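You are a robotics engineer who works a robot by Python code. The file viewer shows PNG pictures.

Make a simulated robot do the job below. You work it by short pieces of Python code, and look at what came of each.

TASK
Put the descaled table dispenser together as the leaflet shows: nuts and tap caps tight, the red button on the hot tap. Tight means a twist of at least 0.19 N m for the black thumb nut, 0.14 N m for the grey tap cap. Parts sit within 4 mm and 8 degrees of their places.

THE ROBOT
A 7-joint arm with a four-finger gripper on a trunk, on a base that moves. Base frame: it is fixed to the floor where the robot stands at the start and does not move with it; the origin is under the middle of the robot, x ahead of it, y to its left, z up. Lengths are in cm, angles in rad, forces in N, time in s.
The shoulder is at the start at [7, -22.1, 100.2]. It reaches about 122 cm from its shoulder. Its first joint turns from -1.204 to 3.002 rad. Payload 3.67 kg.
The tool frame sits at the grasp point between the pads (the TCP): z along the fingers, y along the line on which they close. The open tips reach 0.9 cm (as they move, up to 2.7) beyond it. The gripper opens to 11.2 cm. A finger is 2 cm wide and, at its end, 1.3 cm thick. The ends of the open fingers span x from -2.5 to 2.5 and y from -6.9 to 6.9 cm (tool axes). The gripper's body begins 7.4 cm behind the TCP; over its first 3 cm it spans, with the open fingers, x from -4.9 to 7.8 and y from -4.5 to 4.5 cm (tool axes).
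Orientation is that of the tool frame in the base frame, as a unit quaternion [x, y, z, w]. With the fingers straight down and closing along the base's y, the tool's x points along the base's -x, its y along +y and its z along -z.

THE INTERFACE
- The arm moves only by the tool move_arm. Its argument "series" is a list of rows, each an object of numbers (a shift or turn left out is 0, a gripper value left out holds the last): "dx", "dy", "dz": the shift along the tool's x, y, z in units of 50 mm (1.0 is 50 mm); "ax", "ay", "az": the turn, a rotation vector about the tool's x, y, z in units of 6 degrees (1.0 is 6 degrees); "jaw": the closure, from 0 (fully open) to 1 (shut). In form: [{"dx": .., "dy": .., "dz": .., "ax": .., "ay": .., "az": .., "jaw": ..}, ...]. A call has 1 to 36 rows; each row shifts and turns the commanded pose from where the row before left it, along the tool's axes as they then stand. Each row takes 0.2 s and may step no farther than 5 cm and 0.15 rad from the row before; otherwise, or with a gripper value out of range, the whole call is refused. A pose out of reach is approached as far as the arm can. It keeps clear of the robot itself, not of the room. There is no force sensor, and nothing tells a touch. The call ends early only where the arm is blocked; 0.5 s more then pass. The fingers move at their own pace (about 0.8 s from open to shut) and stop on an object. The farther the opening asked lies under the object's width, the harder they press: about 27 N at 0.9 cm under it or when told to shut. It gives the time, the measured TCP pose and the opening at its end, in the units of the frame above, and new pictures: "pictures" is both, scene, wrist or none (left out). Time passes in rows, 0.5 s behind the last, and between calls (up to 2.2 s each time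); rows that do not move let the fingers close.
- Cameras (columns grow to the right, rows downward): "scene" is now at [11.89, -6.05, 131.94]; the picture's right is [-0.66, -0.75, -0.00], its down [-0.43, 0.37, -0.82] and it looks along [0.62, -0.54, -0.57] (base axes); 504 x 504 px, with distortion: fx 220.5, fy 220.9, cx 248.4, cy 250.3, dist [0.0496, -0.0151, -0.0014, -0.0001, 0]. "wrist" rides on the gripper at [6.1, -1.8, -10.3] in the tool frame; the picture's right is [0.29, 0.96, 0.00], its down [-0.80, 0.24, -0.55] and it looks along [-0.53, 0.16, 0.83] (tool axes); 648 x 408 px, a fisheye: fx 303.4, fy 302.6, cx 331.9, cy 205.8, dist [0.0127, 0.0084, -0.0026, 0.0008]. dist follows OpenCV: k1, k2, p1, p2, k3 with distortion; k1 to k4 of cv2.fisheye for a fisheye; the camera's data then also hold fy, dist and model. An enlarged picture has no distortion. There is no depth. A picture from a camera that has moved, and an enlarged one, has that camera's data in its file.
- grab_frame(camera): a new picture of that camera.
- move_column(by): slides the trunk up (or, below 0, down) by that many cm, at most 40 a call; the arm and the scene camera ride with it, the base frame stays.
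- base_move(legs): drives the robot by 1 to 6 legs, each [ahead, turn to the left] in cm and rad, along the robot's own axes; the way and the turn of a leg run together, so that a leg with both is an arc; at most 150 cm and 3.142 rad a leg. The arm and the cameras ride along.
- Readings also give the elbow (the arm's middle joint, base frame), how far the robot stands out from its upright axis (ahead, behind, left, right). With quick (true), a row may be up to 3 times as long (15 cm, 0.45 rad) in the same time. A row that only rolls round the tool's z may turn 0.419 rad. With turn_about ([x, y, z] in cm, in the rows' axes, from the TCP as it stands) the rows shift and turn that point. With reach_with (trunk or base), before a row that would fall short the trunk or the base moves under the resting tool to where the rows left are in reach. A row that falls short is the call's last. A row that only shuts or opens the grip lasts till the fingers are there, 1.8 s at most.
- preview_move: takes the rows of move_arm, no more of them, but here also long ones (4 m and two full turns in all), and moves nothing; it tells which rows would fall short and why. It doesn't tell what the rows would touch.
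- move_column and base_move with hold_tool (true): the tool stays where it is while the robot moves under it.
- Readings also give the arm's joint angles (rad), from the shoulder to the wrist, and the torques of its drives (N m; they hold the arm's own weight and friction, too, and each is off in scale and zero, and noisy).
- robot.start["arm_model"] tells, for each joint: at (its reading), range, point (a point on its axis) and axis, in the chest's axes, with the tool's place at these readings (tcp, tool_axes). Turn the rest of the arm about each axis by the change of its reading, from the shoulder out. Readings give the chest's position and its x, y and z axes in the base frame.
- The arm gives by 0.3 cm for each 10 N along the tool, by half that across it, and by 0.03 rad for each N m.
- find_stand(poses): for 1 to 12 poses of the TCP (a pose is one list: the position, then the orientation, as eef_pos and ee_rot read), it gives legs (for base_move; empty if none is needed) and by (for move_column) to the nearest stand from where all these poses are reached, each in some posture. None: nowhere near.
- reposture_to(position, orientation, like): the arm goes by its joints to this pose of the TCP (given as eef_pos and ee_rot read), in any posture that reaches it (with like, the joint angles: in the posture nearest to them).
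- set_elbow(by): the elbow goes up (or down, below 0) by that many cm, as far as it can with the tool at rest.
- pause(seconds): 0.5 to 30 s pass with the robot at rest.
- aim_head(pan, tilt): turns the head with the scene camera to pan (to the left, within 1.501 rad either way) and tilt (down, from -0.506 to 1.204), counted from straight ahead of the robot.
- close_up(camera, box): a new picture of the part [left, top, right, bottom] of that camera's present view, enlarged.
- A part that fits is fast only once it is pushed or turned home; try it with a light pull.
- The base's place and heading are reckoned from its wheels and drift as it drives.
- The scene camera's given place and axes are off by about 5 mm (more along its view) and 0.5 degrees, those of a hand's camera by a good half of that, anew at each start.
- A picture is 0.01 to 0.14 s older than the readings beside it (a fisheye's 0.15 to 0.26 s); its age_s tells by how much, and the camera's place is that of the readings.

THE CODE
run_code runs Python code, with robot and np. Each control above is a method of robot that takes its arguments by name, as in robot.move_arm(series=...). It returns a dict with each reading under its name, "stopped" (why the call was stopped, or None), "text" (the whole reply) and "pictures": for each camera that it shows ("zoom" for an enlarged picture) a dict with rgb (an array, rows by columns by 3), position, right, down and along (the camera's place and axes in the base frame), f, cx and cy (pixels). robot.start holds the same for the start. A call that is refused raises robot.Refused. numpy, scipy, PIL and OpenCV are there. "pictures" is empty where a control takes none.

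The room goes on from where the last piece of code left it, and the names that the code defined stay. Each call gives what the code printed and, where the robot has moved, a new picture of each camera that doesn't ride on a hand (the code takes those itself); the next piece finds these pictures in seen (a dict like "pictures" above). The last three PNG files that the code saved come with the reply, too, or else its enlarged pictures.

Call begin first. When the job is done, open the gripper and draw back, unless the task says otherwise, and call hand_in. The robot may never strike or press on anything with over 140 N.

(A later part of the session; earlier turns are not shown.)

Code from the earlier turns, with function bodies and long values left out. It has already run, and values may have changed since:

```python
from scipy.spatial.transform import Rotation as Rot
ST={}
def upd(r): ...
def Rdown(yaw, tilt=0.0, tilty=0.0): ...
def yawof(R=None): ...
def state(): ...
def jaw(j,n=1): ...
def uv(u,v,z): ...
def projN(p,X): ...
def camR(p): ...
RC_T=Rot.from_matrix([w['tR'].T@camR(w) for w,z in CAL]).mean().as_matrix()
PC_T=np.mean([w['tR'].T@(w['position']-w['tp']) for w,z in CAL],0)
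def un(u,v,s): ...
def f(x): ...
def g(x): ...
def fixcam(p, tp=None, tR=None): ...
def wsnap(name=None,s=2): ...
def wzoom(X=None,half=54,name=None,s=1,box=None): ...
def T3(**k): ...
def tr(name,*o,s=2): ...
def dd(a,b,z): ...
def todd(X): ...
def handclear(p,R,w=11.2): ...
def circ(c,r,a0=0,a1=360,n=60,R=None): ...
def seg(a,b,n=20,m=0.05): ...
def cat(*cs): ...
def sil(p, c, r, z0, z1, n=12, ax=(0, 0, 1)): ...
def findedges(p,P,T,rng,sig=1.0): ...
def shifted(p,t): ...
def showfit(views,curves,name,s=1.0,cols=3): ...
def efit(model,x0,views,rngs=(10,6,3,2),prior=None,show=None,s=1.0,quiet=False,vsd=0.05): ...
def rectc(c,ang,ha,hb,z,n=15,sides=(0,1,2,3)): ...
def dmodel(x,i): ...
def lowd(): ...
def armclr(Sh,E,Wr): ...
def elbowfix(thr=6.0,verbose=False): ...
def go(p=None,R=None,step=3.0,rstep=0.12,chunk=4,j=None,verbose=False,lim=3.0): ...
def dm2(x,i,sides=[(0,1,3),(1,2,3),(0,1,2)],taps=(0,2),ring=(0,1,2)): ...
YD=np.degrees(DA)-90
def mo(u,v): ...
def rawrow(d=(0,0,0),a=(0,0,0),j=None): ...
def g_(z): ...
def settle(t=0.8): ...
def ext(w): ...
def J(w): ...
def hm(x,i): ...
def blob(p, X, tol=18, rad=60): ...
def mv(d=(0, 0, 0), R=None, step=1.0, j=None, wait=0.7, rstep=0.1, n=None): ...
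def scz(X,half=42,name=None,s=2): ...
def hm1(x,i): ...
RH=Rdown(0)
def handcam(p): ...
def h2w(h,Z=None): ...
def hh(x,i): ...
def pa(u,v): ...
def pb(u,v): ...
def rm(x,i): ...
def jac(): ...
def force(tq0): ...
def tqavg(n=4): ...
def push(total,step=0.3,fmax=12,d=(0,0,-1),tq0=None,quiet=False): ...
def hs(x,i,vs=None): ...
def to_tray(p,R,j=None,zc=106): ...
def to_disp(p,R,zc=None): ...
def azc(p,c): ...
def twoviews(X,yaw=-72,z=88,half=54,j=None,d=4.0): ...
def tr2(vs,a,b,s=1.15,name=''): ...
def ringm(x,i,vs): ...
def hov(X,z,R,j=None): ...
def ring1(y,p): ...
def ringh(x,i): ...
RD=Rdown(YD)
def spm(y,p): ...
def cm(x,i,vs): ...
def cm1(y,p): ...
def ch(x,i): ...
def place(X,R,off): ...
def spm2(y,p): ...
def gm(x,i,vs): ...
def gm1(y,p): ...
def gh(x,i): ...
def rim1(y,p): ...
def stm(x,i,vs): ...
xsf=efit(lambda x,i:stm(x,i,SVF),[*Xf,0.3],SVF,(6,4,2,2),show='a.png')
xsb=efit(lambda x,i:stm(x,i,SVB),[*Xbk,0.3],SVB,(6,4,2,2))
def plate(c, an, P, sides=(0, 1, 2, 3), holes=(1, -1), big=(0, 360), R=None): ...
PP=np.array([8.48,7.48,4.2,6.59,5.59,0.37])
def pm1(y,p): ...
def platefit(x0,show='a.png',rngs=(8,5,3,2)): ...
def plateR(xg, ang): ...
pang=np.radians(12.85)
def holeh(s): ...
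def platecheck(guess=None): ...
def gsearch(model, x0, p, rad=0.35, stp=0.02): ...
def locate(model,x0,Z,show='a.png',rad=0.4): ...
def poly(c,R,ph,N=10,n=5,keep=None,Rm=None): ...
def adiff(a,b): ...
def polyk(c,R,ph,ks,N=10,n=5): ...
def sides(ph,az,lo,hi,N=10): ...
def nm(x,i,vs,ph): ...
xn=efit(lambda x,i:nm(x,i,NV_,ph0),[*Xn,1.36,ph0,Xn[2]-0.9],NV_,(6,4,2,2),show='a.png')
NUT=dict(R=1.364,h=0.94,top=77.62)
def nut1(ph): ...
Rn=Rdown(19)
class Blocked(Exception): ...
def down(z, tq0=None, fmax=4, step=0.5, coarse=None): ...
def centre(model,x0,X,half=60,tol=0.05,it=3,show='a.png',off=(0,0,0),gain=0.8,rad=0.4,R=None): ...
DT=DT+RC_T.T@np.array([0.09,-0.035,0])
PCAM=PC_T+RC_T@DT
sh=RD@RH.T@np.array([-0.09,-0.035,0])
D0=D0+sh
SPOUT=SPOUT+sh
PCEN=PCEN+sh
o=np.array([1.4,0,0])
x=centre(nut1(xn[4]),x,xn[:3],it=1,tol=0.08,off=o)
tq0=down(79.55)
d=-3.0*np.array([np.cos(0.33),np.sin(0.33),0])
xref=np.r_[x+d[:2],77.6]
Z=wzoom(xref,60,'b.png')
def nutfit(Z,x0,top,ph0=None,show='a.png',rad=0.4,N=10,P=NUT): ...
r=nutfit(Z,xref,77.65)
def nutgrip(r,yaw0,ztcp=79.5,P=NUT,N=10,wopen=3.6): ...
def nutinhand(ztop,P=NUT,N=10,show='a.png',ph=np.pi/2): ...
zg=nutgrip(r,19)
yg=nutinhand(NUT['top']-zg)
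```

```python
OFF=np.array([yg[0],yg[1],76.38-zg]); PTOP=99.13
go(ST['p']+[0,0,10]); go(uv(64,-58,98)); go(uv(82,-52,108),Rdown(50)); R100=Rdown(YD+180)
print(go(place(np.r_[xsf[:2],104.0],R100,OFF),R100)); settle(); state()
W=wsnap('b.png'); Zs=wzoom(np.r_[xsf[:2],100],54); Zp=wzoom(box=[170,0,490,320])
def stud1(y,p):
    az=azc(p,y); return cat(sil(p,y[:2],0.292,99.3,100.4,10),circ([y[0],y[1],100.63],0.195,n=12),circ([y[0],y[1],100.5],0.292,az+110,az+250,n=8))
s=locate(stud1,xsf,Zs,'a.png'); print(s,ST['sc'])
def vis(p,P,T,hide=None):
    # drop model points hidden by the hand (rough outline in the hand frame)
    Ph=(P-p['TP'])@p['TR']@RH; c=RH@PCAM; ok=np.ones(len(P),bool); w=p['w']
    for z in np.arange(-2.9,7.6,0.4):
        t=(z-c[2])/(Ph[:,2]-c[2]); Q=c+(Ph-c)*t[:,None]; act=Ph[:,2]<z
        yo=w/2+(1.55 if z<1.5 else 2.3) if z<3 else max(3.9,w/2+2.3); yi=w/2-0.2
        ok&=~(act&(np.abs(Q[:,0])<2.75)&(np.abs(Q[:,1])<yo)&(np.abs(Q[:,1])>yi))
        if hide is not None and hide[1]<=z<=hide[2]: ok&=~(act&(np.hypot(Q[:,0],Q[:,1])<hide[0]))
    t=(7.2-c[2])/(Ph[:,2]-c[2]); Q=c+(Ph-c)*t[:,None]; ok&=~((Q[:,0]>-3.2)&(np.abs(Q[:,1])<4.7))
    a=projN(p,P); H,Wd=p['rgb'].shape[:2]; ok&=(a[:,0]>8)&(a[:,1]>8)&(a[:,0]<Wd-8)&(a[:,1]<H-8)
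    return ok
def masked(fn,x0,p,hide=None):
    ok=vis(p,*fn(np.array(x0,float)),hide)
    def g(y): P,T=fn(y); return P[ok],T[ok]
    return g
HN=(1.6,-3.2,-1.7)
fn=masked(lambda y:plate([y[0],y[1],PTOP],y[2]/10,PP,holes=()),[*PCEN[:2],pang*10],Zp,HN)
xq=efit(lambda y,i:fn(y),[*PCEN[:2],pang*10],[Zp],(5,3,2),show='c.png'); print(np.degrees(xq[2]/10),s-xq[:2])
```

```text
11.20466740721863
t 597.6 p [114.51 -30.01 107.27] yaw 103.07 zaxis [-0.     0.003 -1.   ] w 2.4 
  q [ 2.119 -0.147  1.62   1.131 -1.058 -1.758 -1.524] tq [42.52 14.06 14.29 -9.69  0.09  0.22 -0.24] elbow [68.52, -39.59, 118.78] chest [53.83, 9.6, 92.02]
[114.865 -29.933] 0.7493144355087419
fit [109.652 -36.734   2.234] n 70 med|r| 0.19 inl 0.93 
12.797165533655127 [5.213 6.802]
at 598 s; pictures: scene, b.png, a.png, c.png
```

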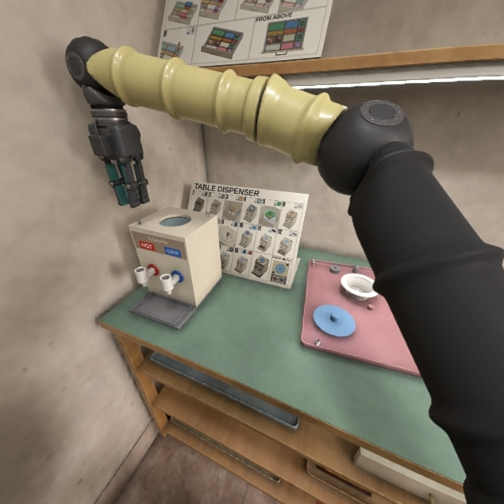

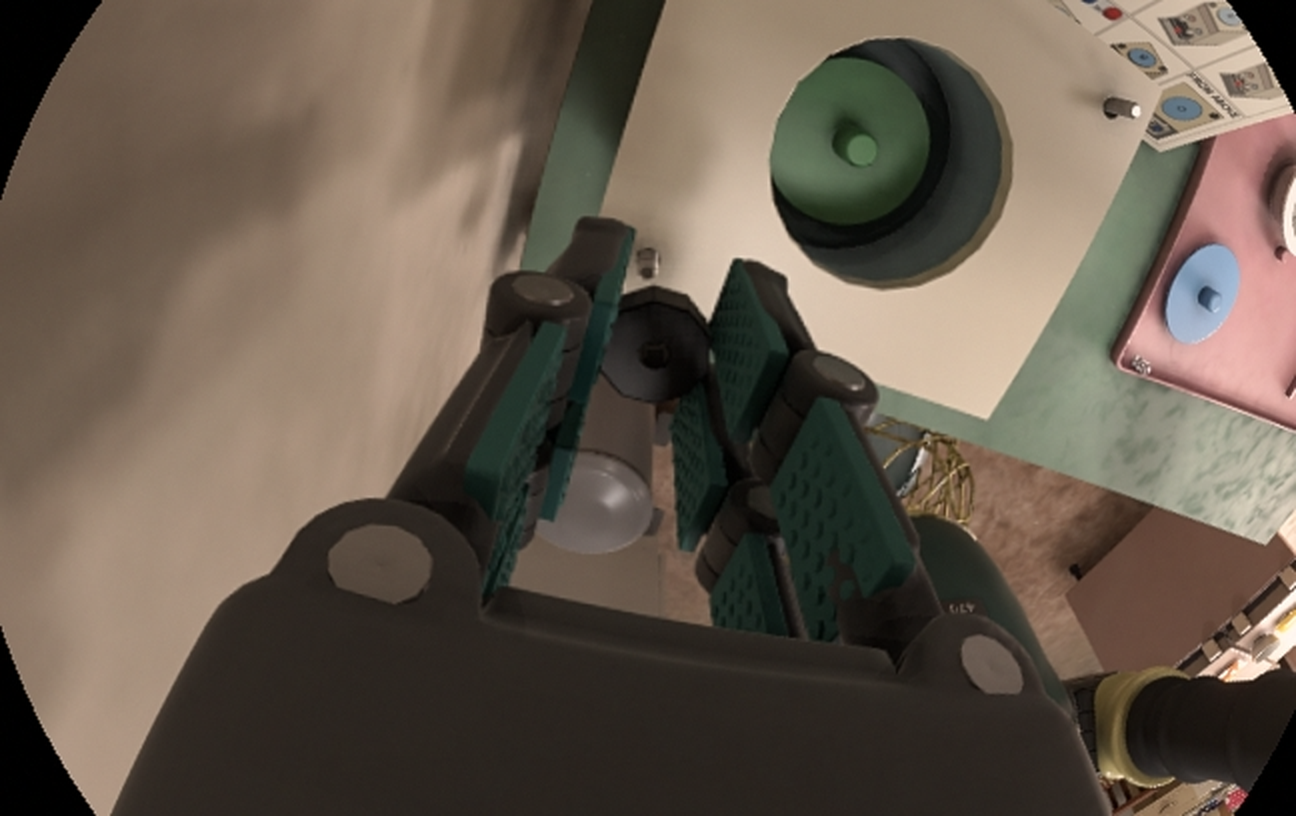

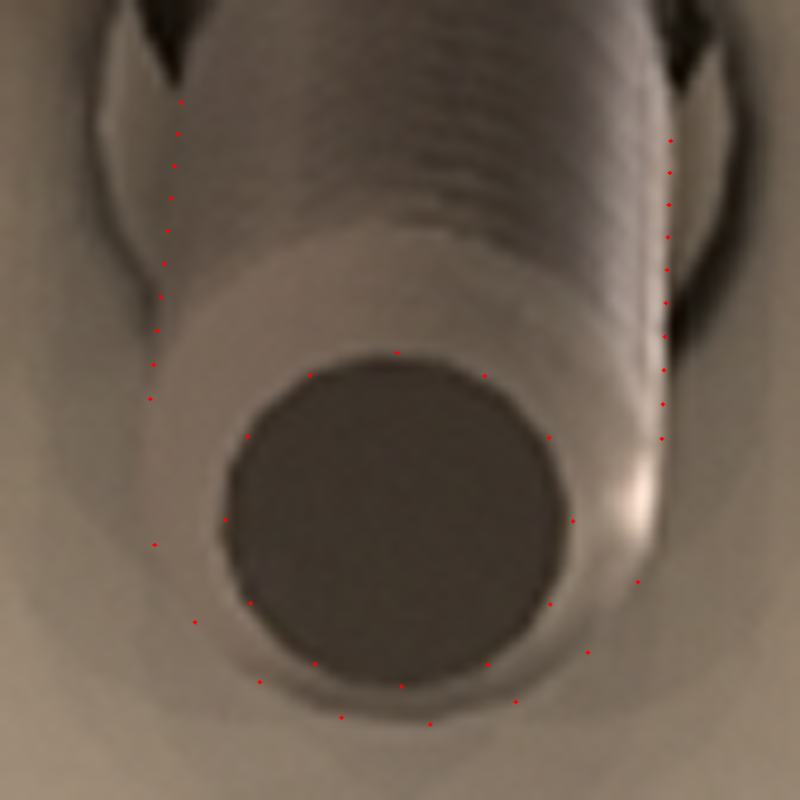

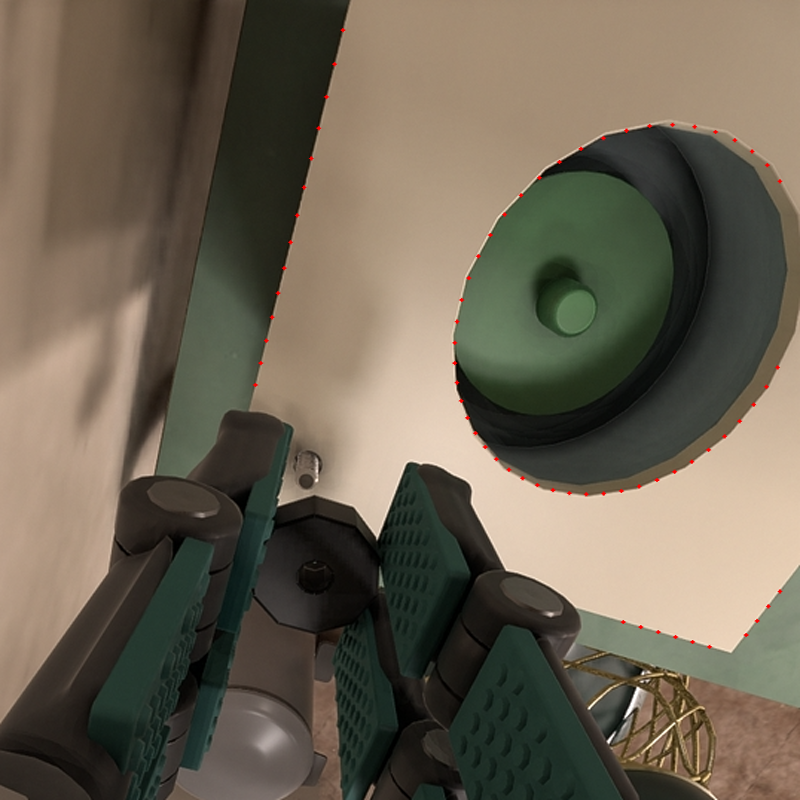

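```python
def plate_servo(rel,ang,off,hide,it=3,tol=0.05,show='c.png'):
    c=np.array(ST.get('pc',PCEN[:2])); tq0=ST['tq'].copy()
    for k in range(it+1):
        W=wsnap(); Zp=wzoom(box=[170,0,490,320])
        fn=masked(lambda y:plate([y[0],y[1],PTOP],ang,PP,holes=()),c,Zp,hide)
        c,sc=gsearch(fn,c,Zp,0.3); c=efit(lambda y,i:fn(y),c,[Zp],(3,2),show=show,quiet=True)
        hp=h2w(off,Zp); e=c+rel-hp[:2]; print('   plate',c,'sc %.2f'%sc,'err',e,'at',hp,'tilt',(Zp['TR'][:2,2]*1000).round(1))
        if np.linalg.norm(e)<tol or k==it: break
        mv(np.r_[0.8*e,0])
        if np.linalg.norm(force(tq0)[:3])>5: print('contact'); break
    ST['pc']=c; return e
relF=s-xq[:2]; pang=xq[2]/10; ST['pc']=xq[:2]
hp=h2w(OFF,Zs); mv(np.r_[s-hp[:2],101.0-hp[2]],R100)
plate_servo(relF,pang,OFF,HN)
tq0=push(2.0,0.2,3)
W=wsnap(); Z=wzoom(h2w([0,0,-1.8]),54,'a.png'); print(h2w(OFF,Z)); scz(np.r_[s,100],name='b.png');
```

```text
plate [109.684 -36.79 ] sc 1.00 err [-0.175 -0.073] at [115.071 -29.916 100.972] tilt [ 5.7 -2.8]
   plate [109.711 -36.814] sc 1.00 err [-0.095 -0.004] at [115.019 -30.009 100.933] tilt [ 6.6 -3.1]
   plate [109.695 -36.76 ] sc 1.00 err [0.046 0.042] at [114.862 -30.    101.029] tilt [ 5.8 -2.3]
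   plate [109.696 -36.76 ] sc 1.00 err [0.047 0.041] at [114.862 -30.    101.029] tilt [ 5.8 -2.3]
  cmd 0.20 went 0.22 p [114.82 -29.97 103.88] F [ 0.  -0.1  0.2] M [0.06 0.01 0.03] w 2.4
  cmd 0.40 went 0.45 p [114.93 -30.23 103.65] F [-0.   0.3  0.2] M [-0.03  0.05  0.05] w 2.4
  cmd 0.60 went 0.63 p [114.97 -30.07 103.47] F [ 0.3 -0.3 -1.7] M [-0.04  0.08  0.01] w 2.4
  cmd 0.80 went 0.52 p [114.83 -30.08 103.58] F [-0.  -1.1 -4.5] M [-0.01  0.02  0.01] w 2.4
[114.828 -30.055 100.418]
at 608 s; pictures: scene, c.png, a.png, b.png
```

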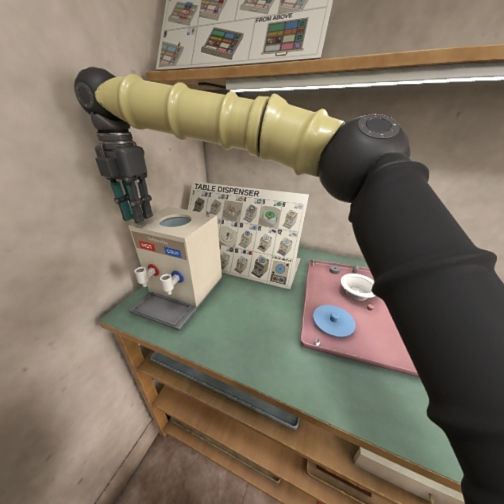

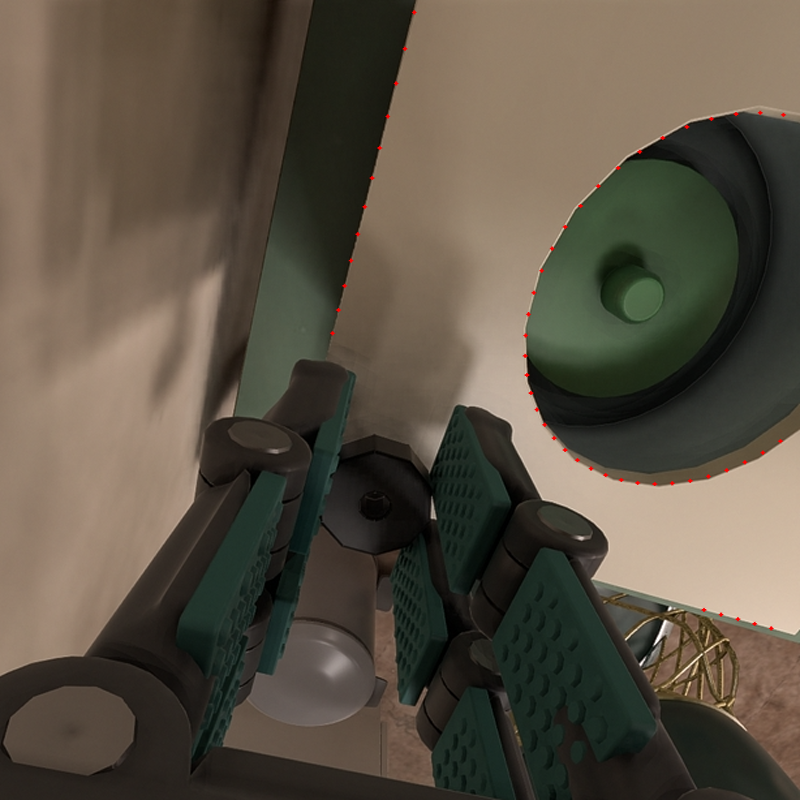

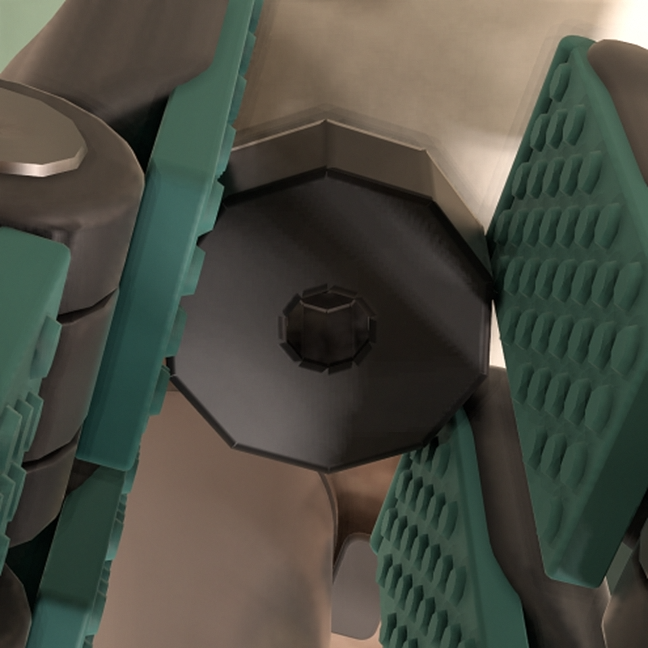

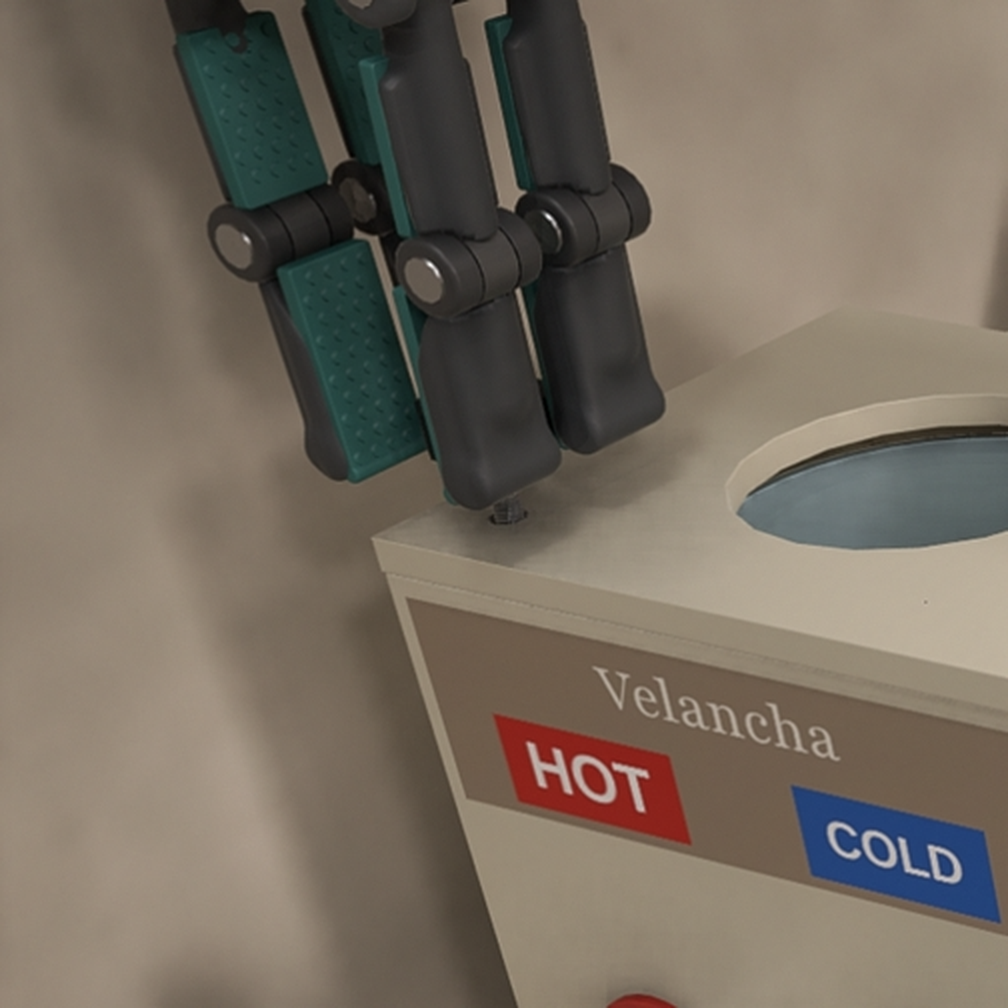

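```python
plate_servo(relF,pang,OFF,HN,it=0)
def spin(deg,dz=0.0,wait=0.5,stepdeg=12,xy=(0,0)):
    # clockwise (seen from above) about the tool axis
    n=max(1,int(np.ceil(abs(deg)/stepdeg))); 
    rows=[rawrow((0,0,dz/n),(0,0,deg/n)) for i in range(n)]
    d=ST['R'].T@np.r_[xy,0]; rows[0]['dx']=float(d[0]/5); rows[0]['dy']=float(d[1]/5)
    r=upd(robot.move_arm(series=rows))
    if 'short' in r['text']: print(r['text'][:300])
    if wait: settle(wait)
for i in range(4):
    spin(15); F=force(tq0); print('yaw %.1f'%yawof(),'p',ST['p'],'F',F[:3].round(1),'t7 %.2f'%ST['tq'][6],'w',ST['w'],ST['q'][6])
print(tq0)
plate_servo(relF,pang,OFF,HN,it=0)
```

```text
plate [109.654 -36.815] sc 1.00 err [0.039 0.041] at [114.828 -30.055 100.418] tilt [ 5.9 -2.5]
yaw 88.2 p [114.9  -29.98 103.19] F [ 2.5 -3.3  0.7] t7 -0.27 w 2.4 -1.251
yaw 72.8 p [114.97 -29.91 103.23] F [ 0.3 -2.5  1. ] t7 -0.29 w 2.4 -0.997
yaw 57.9 p [114.95 -29.91 103.22] F [ 1.6 -3.7  1.1] t7 -0.30 w 2.4 -0.749
yaw 42.9 p [114.93 -29.92 103.26] F [-0.6 -5.   0.9] t7 -0.28 w 2.4 -0.503
[42.775 13.36  15.035 -9.61   0.045  0.2   -0.235]
   plate [109.717 -36.839] sc 0.97 err [ 0.025 -0.211] at [114.905 -29.827 100.169] tilt [ 4.9 -1.8]
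at 613 s; pictures: scene, c.png
```

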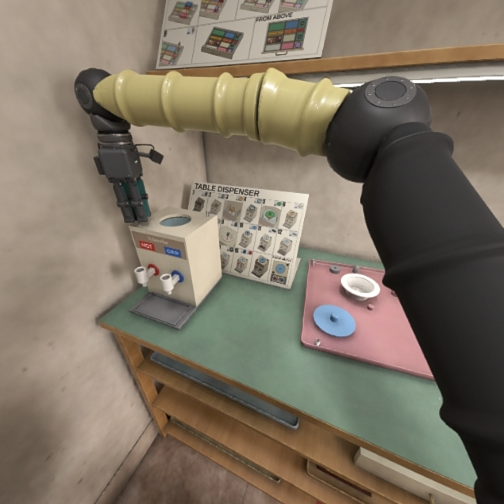

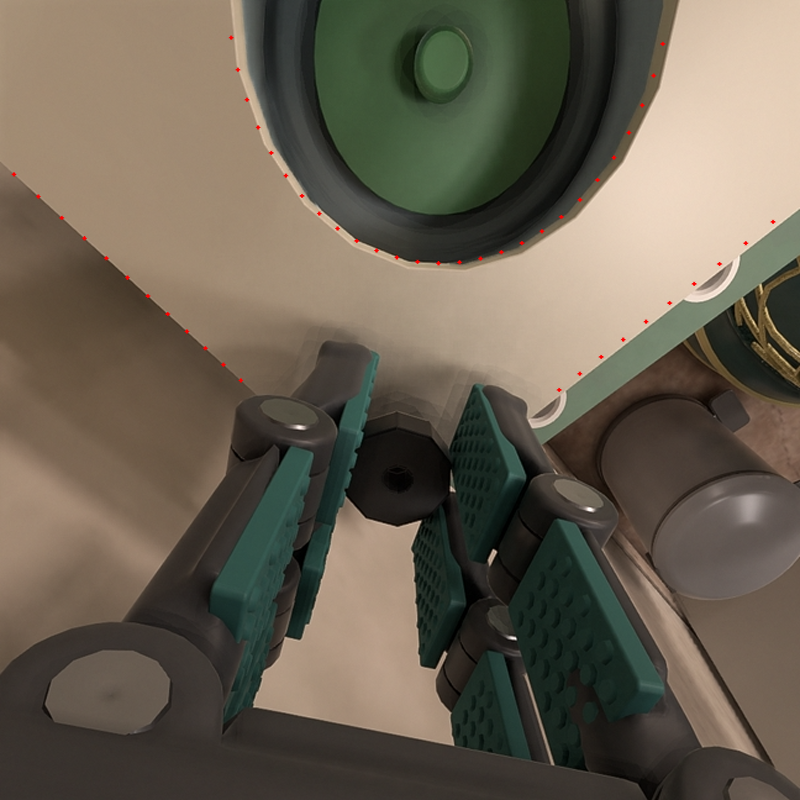

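```python
mv([0,0.1,0]); print(force(tq0))
push(1.2,0.15,3,tq0=tq0); W=wsnap(); print(h2w(OFF,W))
```

```text
[ 0.703 -2.896  0.676  0.593  0.162  0.002]
  cmd 0.15 went 0.17 p [114.92 -29.98 103.17] F [ 0.9 -3.1  1. ] M [ 0.64  0.2  -0.01] w 2.4
  cmd 0.30 went 0.44 p [114.79 -29.95 102.9 ] F [ 0.9 -3.1  0.9] M [ 0.6   0.15 -0.01] w 2.4
  cmd 0.45 went 0.48 p [114.75 -30.07 102.86] F [ 1.4 -3.2  1. ] M [0.6  0.16 0.01] w 2.4
  cmd 0.60 went 0.51 p [114.8  -29.89 102.83] F [ 1.7 -4.5  0.7] M [ 0.6   0.14 -0.01] w 2.4
  cmd 0.75 went 0.59 p [114.88 -29.92 102.75] F [ 0.9 -4.  -1.7] M [0.57 0.28 0.03] w 2.4
  cmd 0.90 went 0.59 p [114.88 -29.92 102.75] F [ 0.5 -3.3 -4.5] M [0.44 0.06 0.03] w 2.4
[114.928 -29.868  99.621]
at 621 s; pictures: scene
```

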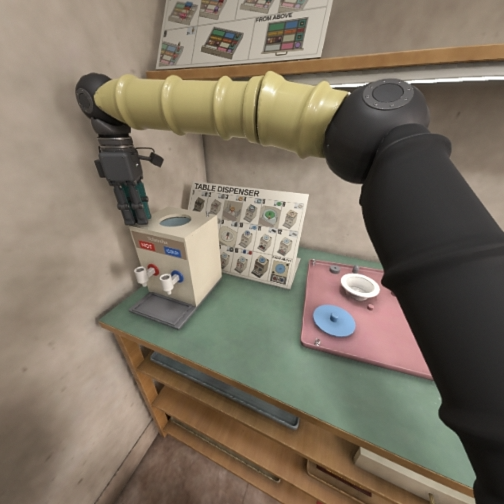

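```python
LOG=[]
_upd=upd
def upd(r):
    _upd(r)
    if 'eef_pos' in r: LOG.append((ST['q'].copy(),ST['tq'].copy(),ST['w'],r['time']))
    return r
for i in range(10):
    spin(15,0.012); print('yaw %.1f'%yawof(),'p',ST['p'],'F',force(tq0)[:3].round(1),'t7 %.2f'%ST['tq'][6],'w',ST['w'],ST['q'],ST['r']['elbow'])
    if abs(ST['tq'][6]+0.25)>0.2: break
W=wsnap('b.png'); print(h2w(OFF,W)); scz(np.r_[s,100],name='a.png');
```

```text
yaw 28.1 p [114.88 -29.93 102.75] F [ 0.7 -3.8 -5.7] t7 -0.24 w 2.4 [ 2.197 -0.143  1.417  1.199 -0.906 -1.587 -0.26 ] [67.75, -38.39, 121.68]
yaw 13.0 p [114.87 -29.93 102.74] F [ 0.6 -4.7 -6.2] t7 -0.23 w 2.39 [ 2.222 -0.147  1.386  1.197 -0.873 -1.567 -0.01 ] [67.42, -37.41, 122.15]
yaw -1.9 p [114.87 -29.93 102.74] F [ 0.4 -5.2 -5.5] t7 -0.25 w 2.39 [ 2.25  -0.152  1.346  1.201 -0.833 -1.541  0.234] [67.1, -36.68, 123.35]
yaw -16.8 p [114.86 -29.94 102.73] F [ 0.5 -7.4 -4.6] t7 -0.21 w 2.39 [ 2.288 -0.161  1.293  1.201 -0.775 -1.511  0.464] [66.85, -35.26, 124.77]
yaw -31.9 p [114.86 -29.94 102.73] F [ 1.5 -7.6 -4.2] t7 -0.21 w 2.39 [ 2.316 -0.169  1.251  1.201 -0.73  -1.491  0.703] [66.88, -34.45, 125.54]
yaw -46.8 p [114.86 -29.93 102.72] F [ 1.8 -9.3 -4. ] t7 -0.20 w 2.39 [ 2.347 -0.182  1.206  1.201 -0.681 -1.468  0.937] [66.92, -33.15, 126.78]
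yaw -62.0 p [114.87 -29.94 102.72] F [  1.2 -10.6  -3.5] t7 -0.21 w 2.39 [ 2.375 -0.194  1.162  1.199 -0.627 -1.45   1.175] [66.85, -32.05, 127.61]
yaw -76.8 p [114.87 -29.94 102.71] F [  2.1 -11.   -3. ] t7 -0.29 w 2.39 [ 2.407 -0.209  1.117  1.197 -0.574 -1.433  1.403] [66.86, -30.58, 128.31]
yaw -92.1 p [114.86 -29.95 102.7 ] F [  1.7 -12.6  -4.3] t7 -0.18 w 2.39 [ 2.436 -0.223  1.072  1.197 -0.517 -1.412  1.637] [67.07, -29.56, 129.14]
yaw -106.9 p [114.86 -29.95 102.7 ] F [  0.9 -14.2  -3.5] t7 -0.28 w 2.39 [ 2.475 -0.244  1.012  1.199 -0.443 -1.388  1.854] [67.0, -27.69, 130.1]
[114.887 -29.946  99.513]
at 633 s; pictures: scene, b.png, a.png
```

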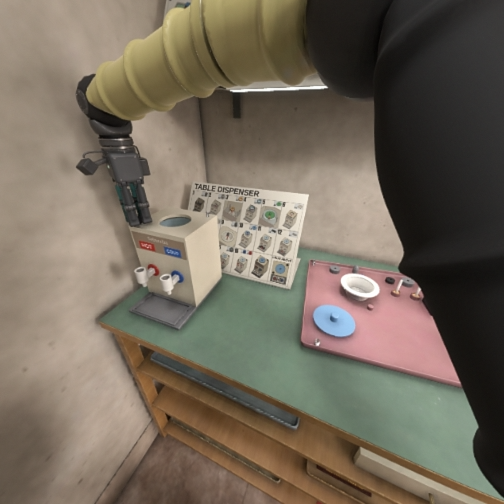

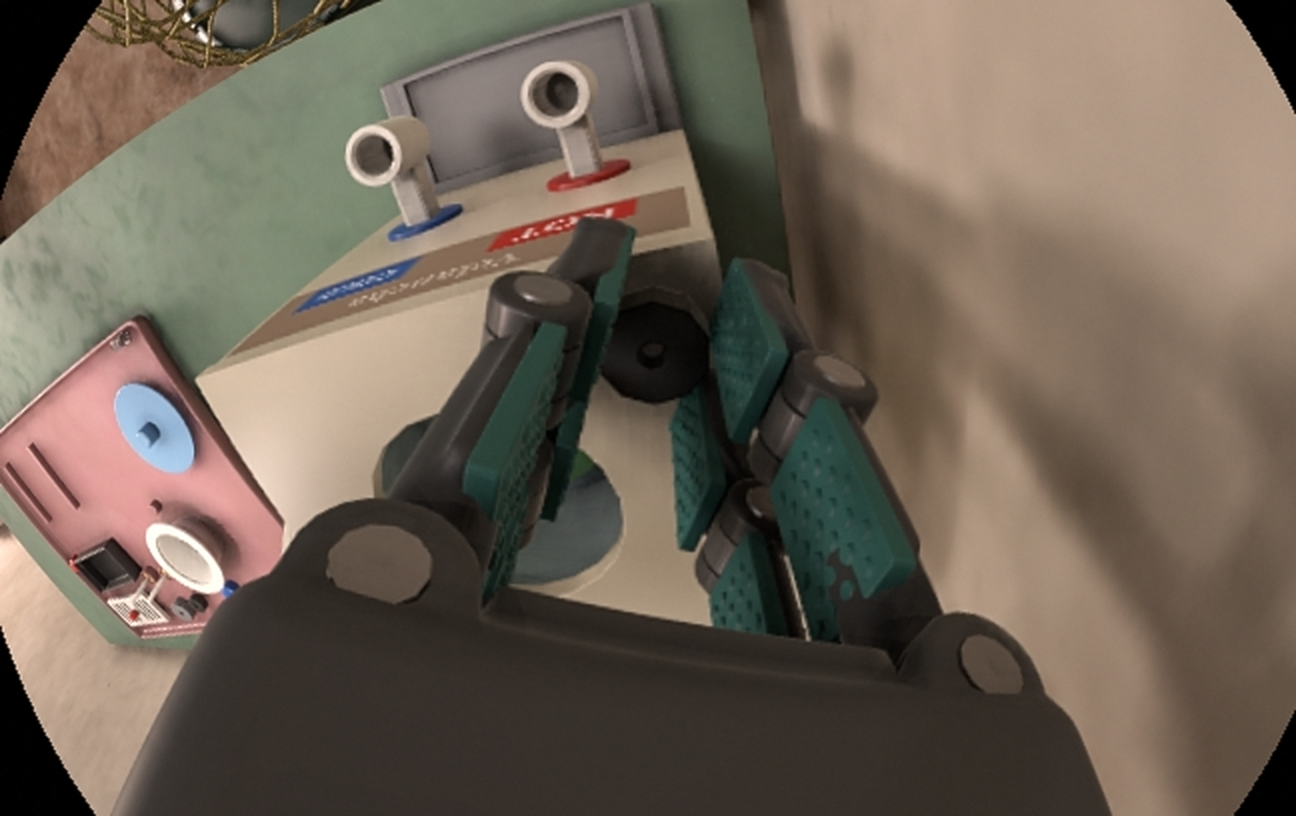

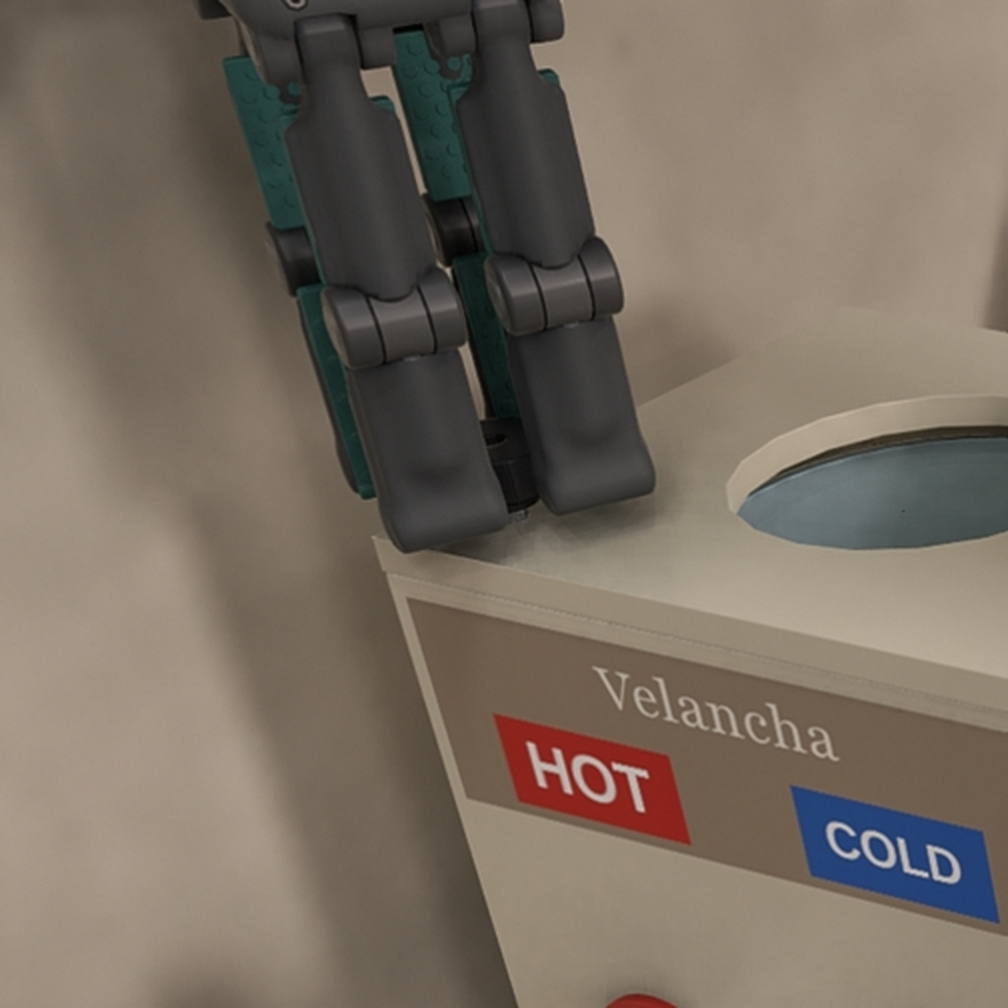

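```python
t1=tqavg(2); p1=ST['p'].copy(); mv([0,0,0.45]); print('pull',force(t1)[:3],ST['p']-p1); mv([0,0,-0.3]); print(force(t1)[:3],ST['p']-p1)
t2=tqavg(2); jaw(J(3.7)); settle(0.6); print('released',force(t2)[:3],ST['p']-p1)
FREE=[]
def rec(n=1):
    for i in range(n):
        if i: upd(robot.pause(seconds=0.5))
        FREE.append((ST['q'].copy(),ST['tq'].copy()))
rec(3)
for i in range(9):
    spin(-24); rec(2)
state()
W=wsnap(); Z=wzoom(h2w([0,0,-1.8]),60); NUTD=dict(NUT); ztop=99.52+1.27
r=nutfit(Z,[114.87,-29.94],ztop); print(r,np.degrees(r[2]),Z['TP'],yawof(Z['TR']),ST['sc'])
```

```text
pull [3.51  2.271 9.903] [0. 0. 0.]
[0.947 1.511 4.118] [-0.01  0.    0.  ]
released [ 0.081 -0.316  4.456] [ 0.   -0.1  -0.29]
t 657.3 p [115.01 -30.01 102.31] yaw 108.96 zaxis [ 0.003 -0.002 -1.   ] w 3.69 
  q [ 2.065 -0.134  1.599  1.204 -1.1   -1.7   -1.593] tq [42.96 12.61 15.4  -9.33  0.07  0.18 -0.24] elbow [68.63, -41.42, 116.1] chest [53.85, 9.55, 92.18]
[114.968 -30.061   0.323] 18.51842989445517 [115.019 -29.992 102.35 ] 109.04190874279047 0.9045865208643625
at 657 s; pictures: scene, a.png
```

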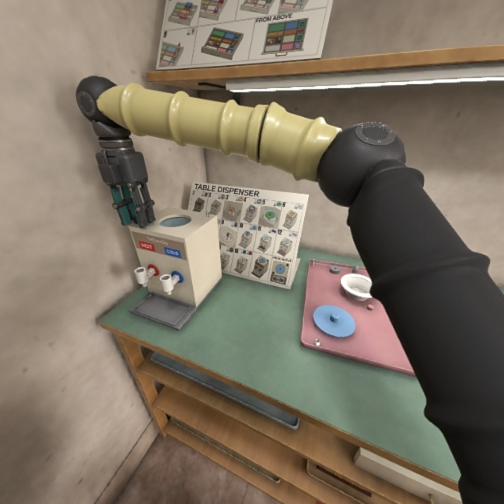

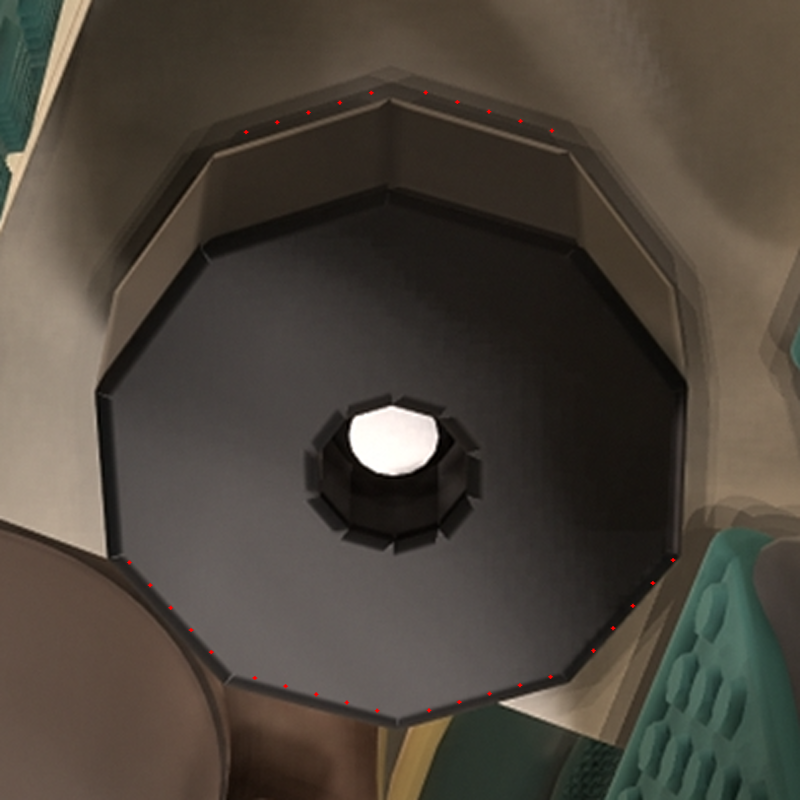

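```python
def regrip(wclose,null=True):
    t=tqavg(3); b7=t[6]; jaw(J(wclose)); jaw(1); settle(0.5); tqavg(2); F=force(t); print('  grip w',ST['w'],'F',F[:3].round(1),'t7 base %.2f now %.2f'%(b7,ST['tq'][6]))
    if null and np.linalg.norm(F[:3])>2.5:
        mv(-F[:3]*[0.015,0.015,0.03]); tqavg(2); F=force(t); print('  eased F',F[:3].round(1))
    return t
def stroke(total,pitch,b7=-0.24,thr=0.1,st=6.0):
    done=0; log=[]
    while done<total-0.1:
        spin(st,pitch*st/360,wait=0); done+=st; d=ST['tq'][6]-b7; log.append(d)
        if d>thr:
            d=tqavg(3)[6]-b7
            if d>thr*0.8: print('  torque',round(d,3),'at',done); break
    print('  turned',done,'yaw %.1f'%yawof(),'p',ST['p'],'w',ST['w'],'t7',np.round(log,2))
    return done,done<total-0.1
def unwind(deg,wopen):
    t=tqavg(2); p=ST['p'].copy(); jaw(J(wopen)); settle(0.5); print('  released dF',force(t)[:3].round(1),'dp',ST['p']-p); rec(2)
    n=int(np.ceil(deg/24))
    for i in range(n): spin(-deg/n,wait=0.5 if i==n-1 else 0); rec(1)
mv([-0.06,0,0.25])
t=regrip(2.8); z0=ST['p'][2]
dn,hit=stroke(216,0.125)
```

```text
grip w 2.39 F [-1.1  2.1 -0.8] t7 base -0.25 now -0.31
  turned 216.0 yaw -106.9 p [114.92 -30.04 102.55] w 2.39 t7 [ 0.02  0.01  0.01 -0.05  0.02  0.01  0.01 -0.06  0.04  0.01 -0.06 -0.02 -0.02 -0.02  0.02  0.02  0.02 -0.09 -0.07  0.02  0.01  0.01 -0.06  0.03
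 -0.04  0.01  0.03 -0.04 -0.04  0.    0.01 -0.01  0.04  0.06 -0.03 -0.14]
at 683 s; pictures: scene
```

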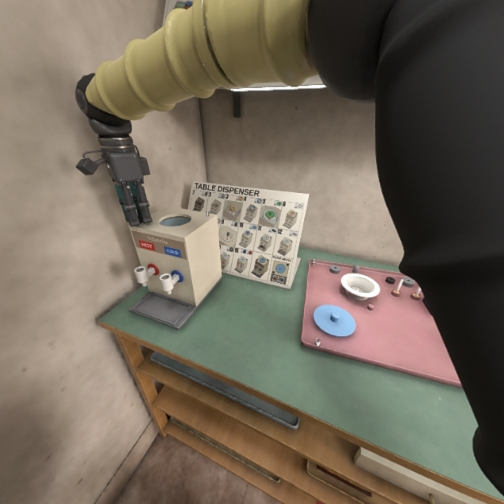

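```python
print([round(upd(robot.pause(seconds=0.5))['joint torques'][6],2) for i in range(5)])
SZ1=scz(np.r_[s,100],name='a.png')
unwind(216,3.7)
W=wsnap(); Z=wzoom(h2w([0,0,-1.8]),60); r=nutfit(Z,[114.9,-30.0],100.75,show='b.png'); print(r,np.degrees(r[2]),Z['TP'],yawof(Z['TR']),ST['sc'])
```

```text
[-0.24, -0.23, -0.24, -0.27, -0.24]
  released dF [ 3.4  0.3 -4.5] dp [-0.12  0.   -0.05]
[114.925 -29.887   0.326] 18.70249376263278 [114.836 -29.929 102.568] 108.93209961863143 0.9252789788324104
at 697 s; pictures: scene, a.png, b.png
```

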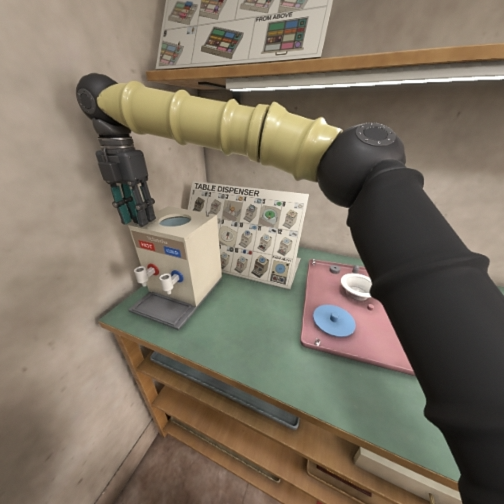

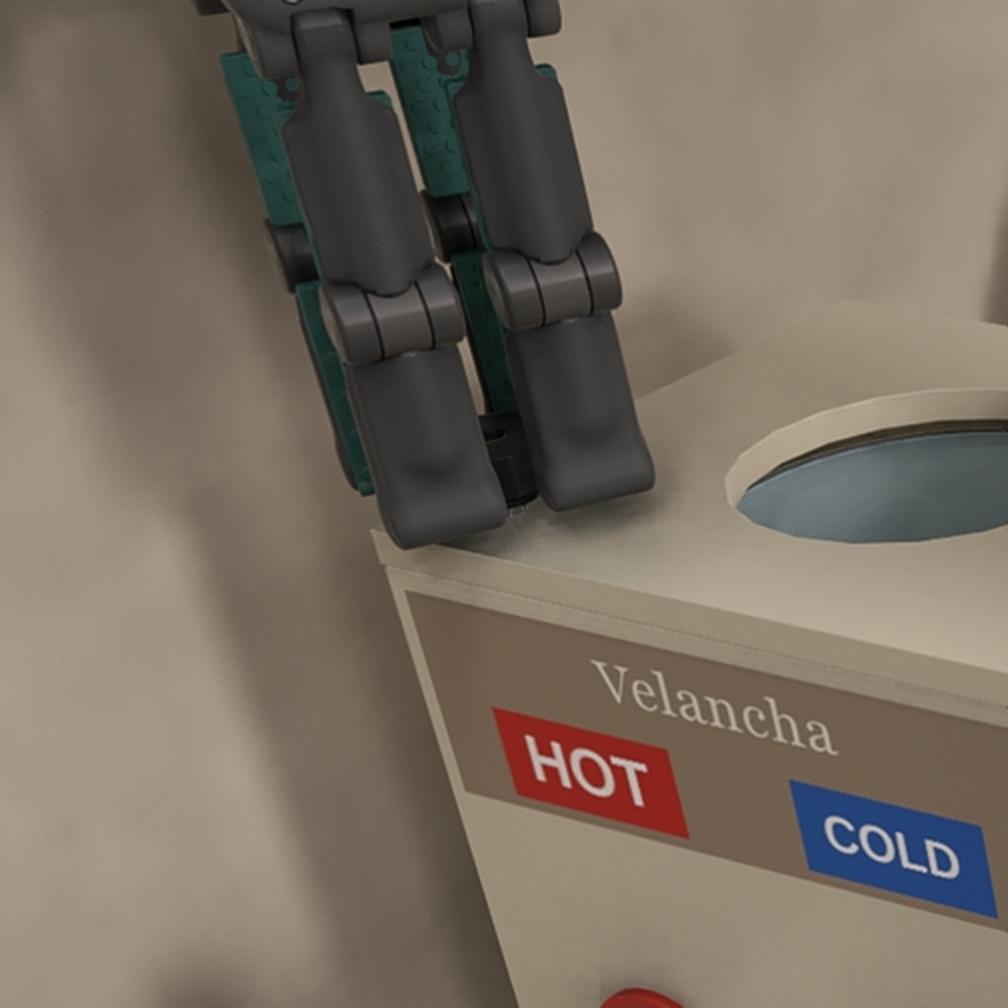

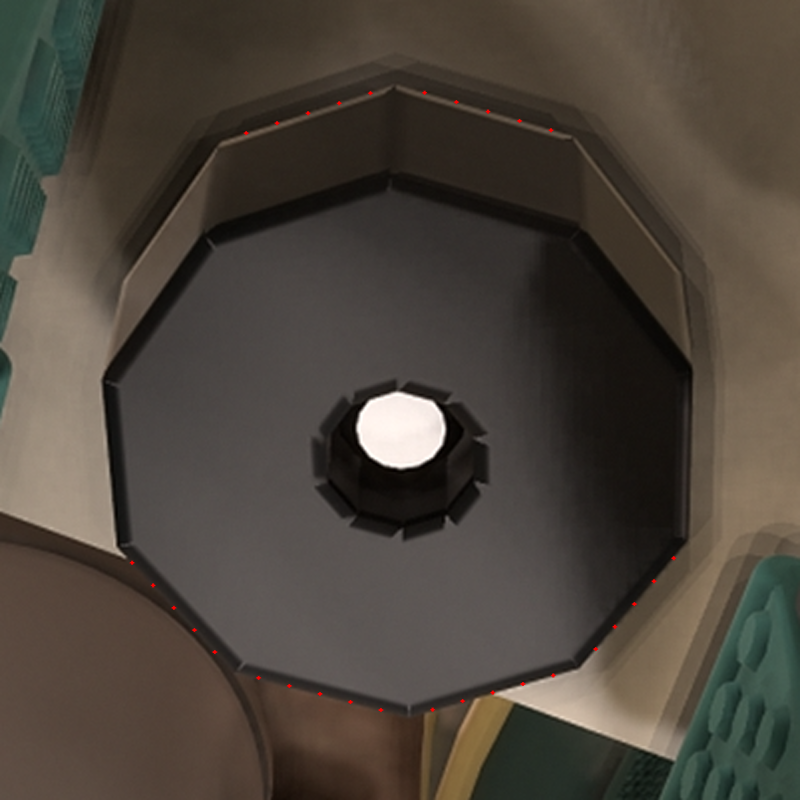

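```python
print(z0)
for k in range(2):
    mv(np.r_[0.8*(r[:2]-Z['TP'][:2]),0])
    t=regrip(2.8); z0=ST['p'][2]
    dn,hit=stroke(216,0.125); print('  sank',z0-ST['p'][2])
    if hit: break
    unwind(216,3.7)
    W=wsnap(); Z=wzoom(h2w([0,0,-1.8]),60); r=nutfit(Z,[114.9,-30.0],100.75,show='ab'[k]+'.png'); print(r,np.degrees(r[2]),Z['TP'],yawof(Z['TR']),ST['sc'])
```

```text
102.53
  grip w 2.4 F [ 0.3 -2.2 -0.3] t7 base -0.26 now -0.24
  turned 216.0 yaw -106.9 p [114.99 -29.93 102.48] w 2.4 t7 [-0.05  0.01  0.01  0.04  0.03  0.01  0.04  0.02 -0.1   0.03  0.01  0.02  0.    0.   -0.01  0.07 -0.02  0.    0.03 -0.09 -0.08 -0.05  0.01  0.01
  0.03  0.   -0.06 -0.01  0.02 -0.01 -0.08  0.01  0.   -0.02  0.    0.02]
  sank 0.1700000000000017
  released dF [ 1.5 -3.8  1.3] dp [-0.05  0.05  0.19]
[114.865 -30.088   0.345] 19.77813915542177 [114.868 -29.966 102.623] 108.83464165009276 0.9168603552641429
  grip w 2.41 F [-2.2 -1.1  1. ] t7 base -0.23 now -0.24
  eased F [ 0.1 -1.1 -0.4]
  turned 216.0 yaw -106.7 p [115.   -30.14 102.57] w 2.41 t7 [ 0.    0.02 -0.01 -0.03  0.05  0.02  0.03 -0.07 -0.09 -0.02  0.03  0.05  0.03 -0.02 -0.06 -0.05 -0.04  0.02  0.   -0.03  0.03  0.03 -0.03 -0.03
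  0.03  0.01  0.01 -0.02  0.03  0.01 -0.04  0.   -0.03 -0.01 -0.09 -0.1 ]
  sank 0.030000000000001137
  released dF [-3.   3.2  0.3] dp [0.08 0.07 0.02]
[114.928 -29.977   0.35 ] 20.036976250989614 [114.899 -29.993 102.502] 109.02604245422901 0.9198892461364967
at 770 s; pictures: scene, a.png, b.png
```

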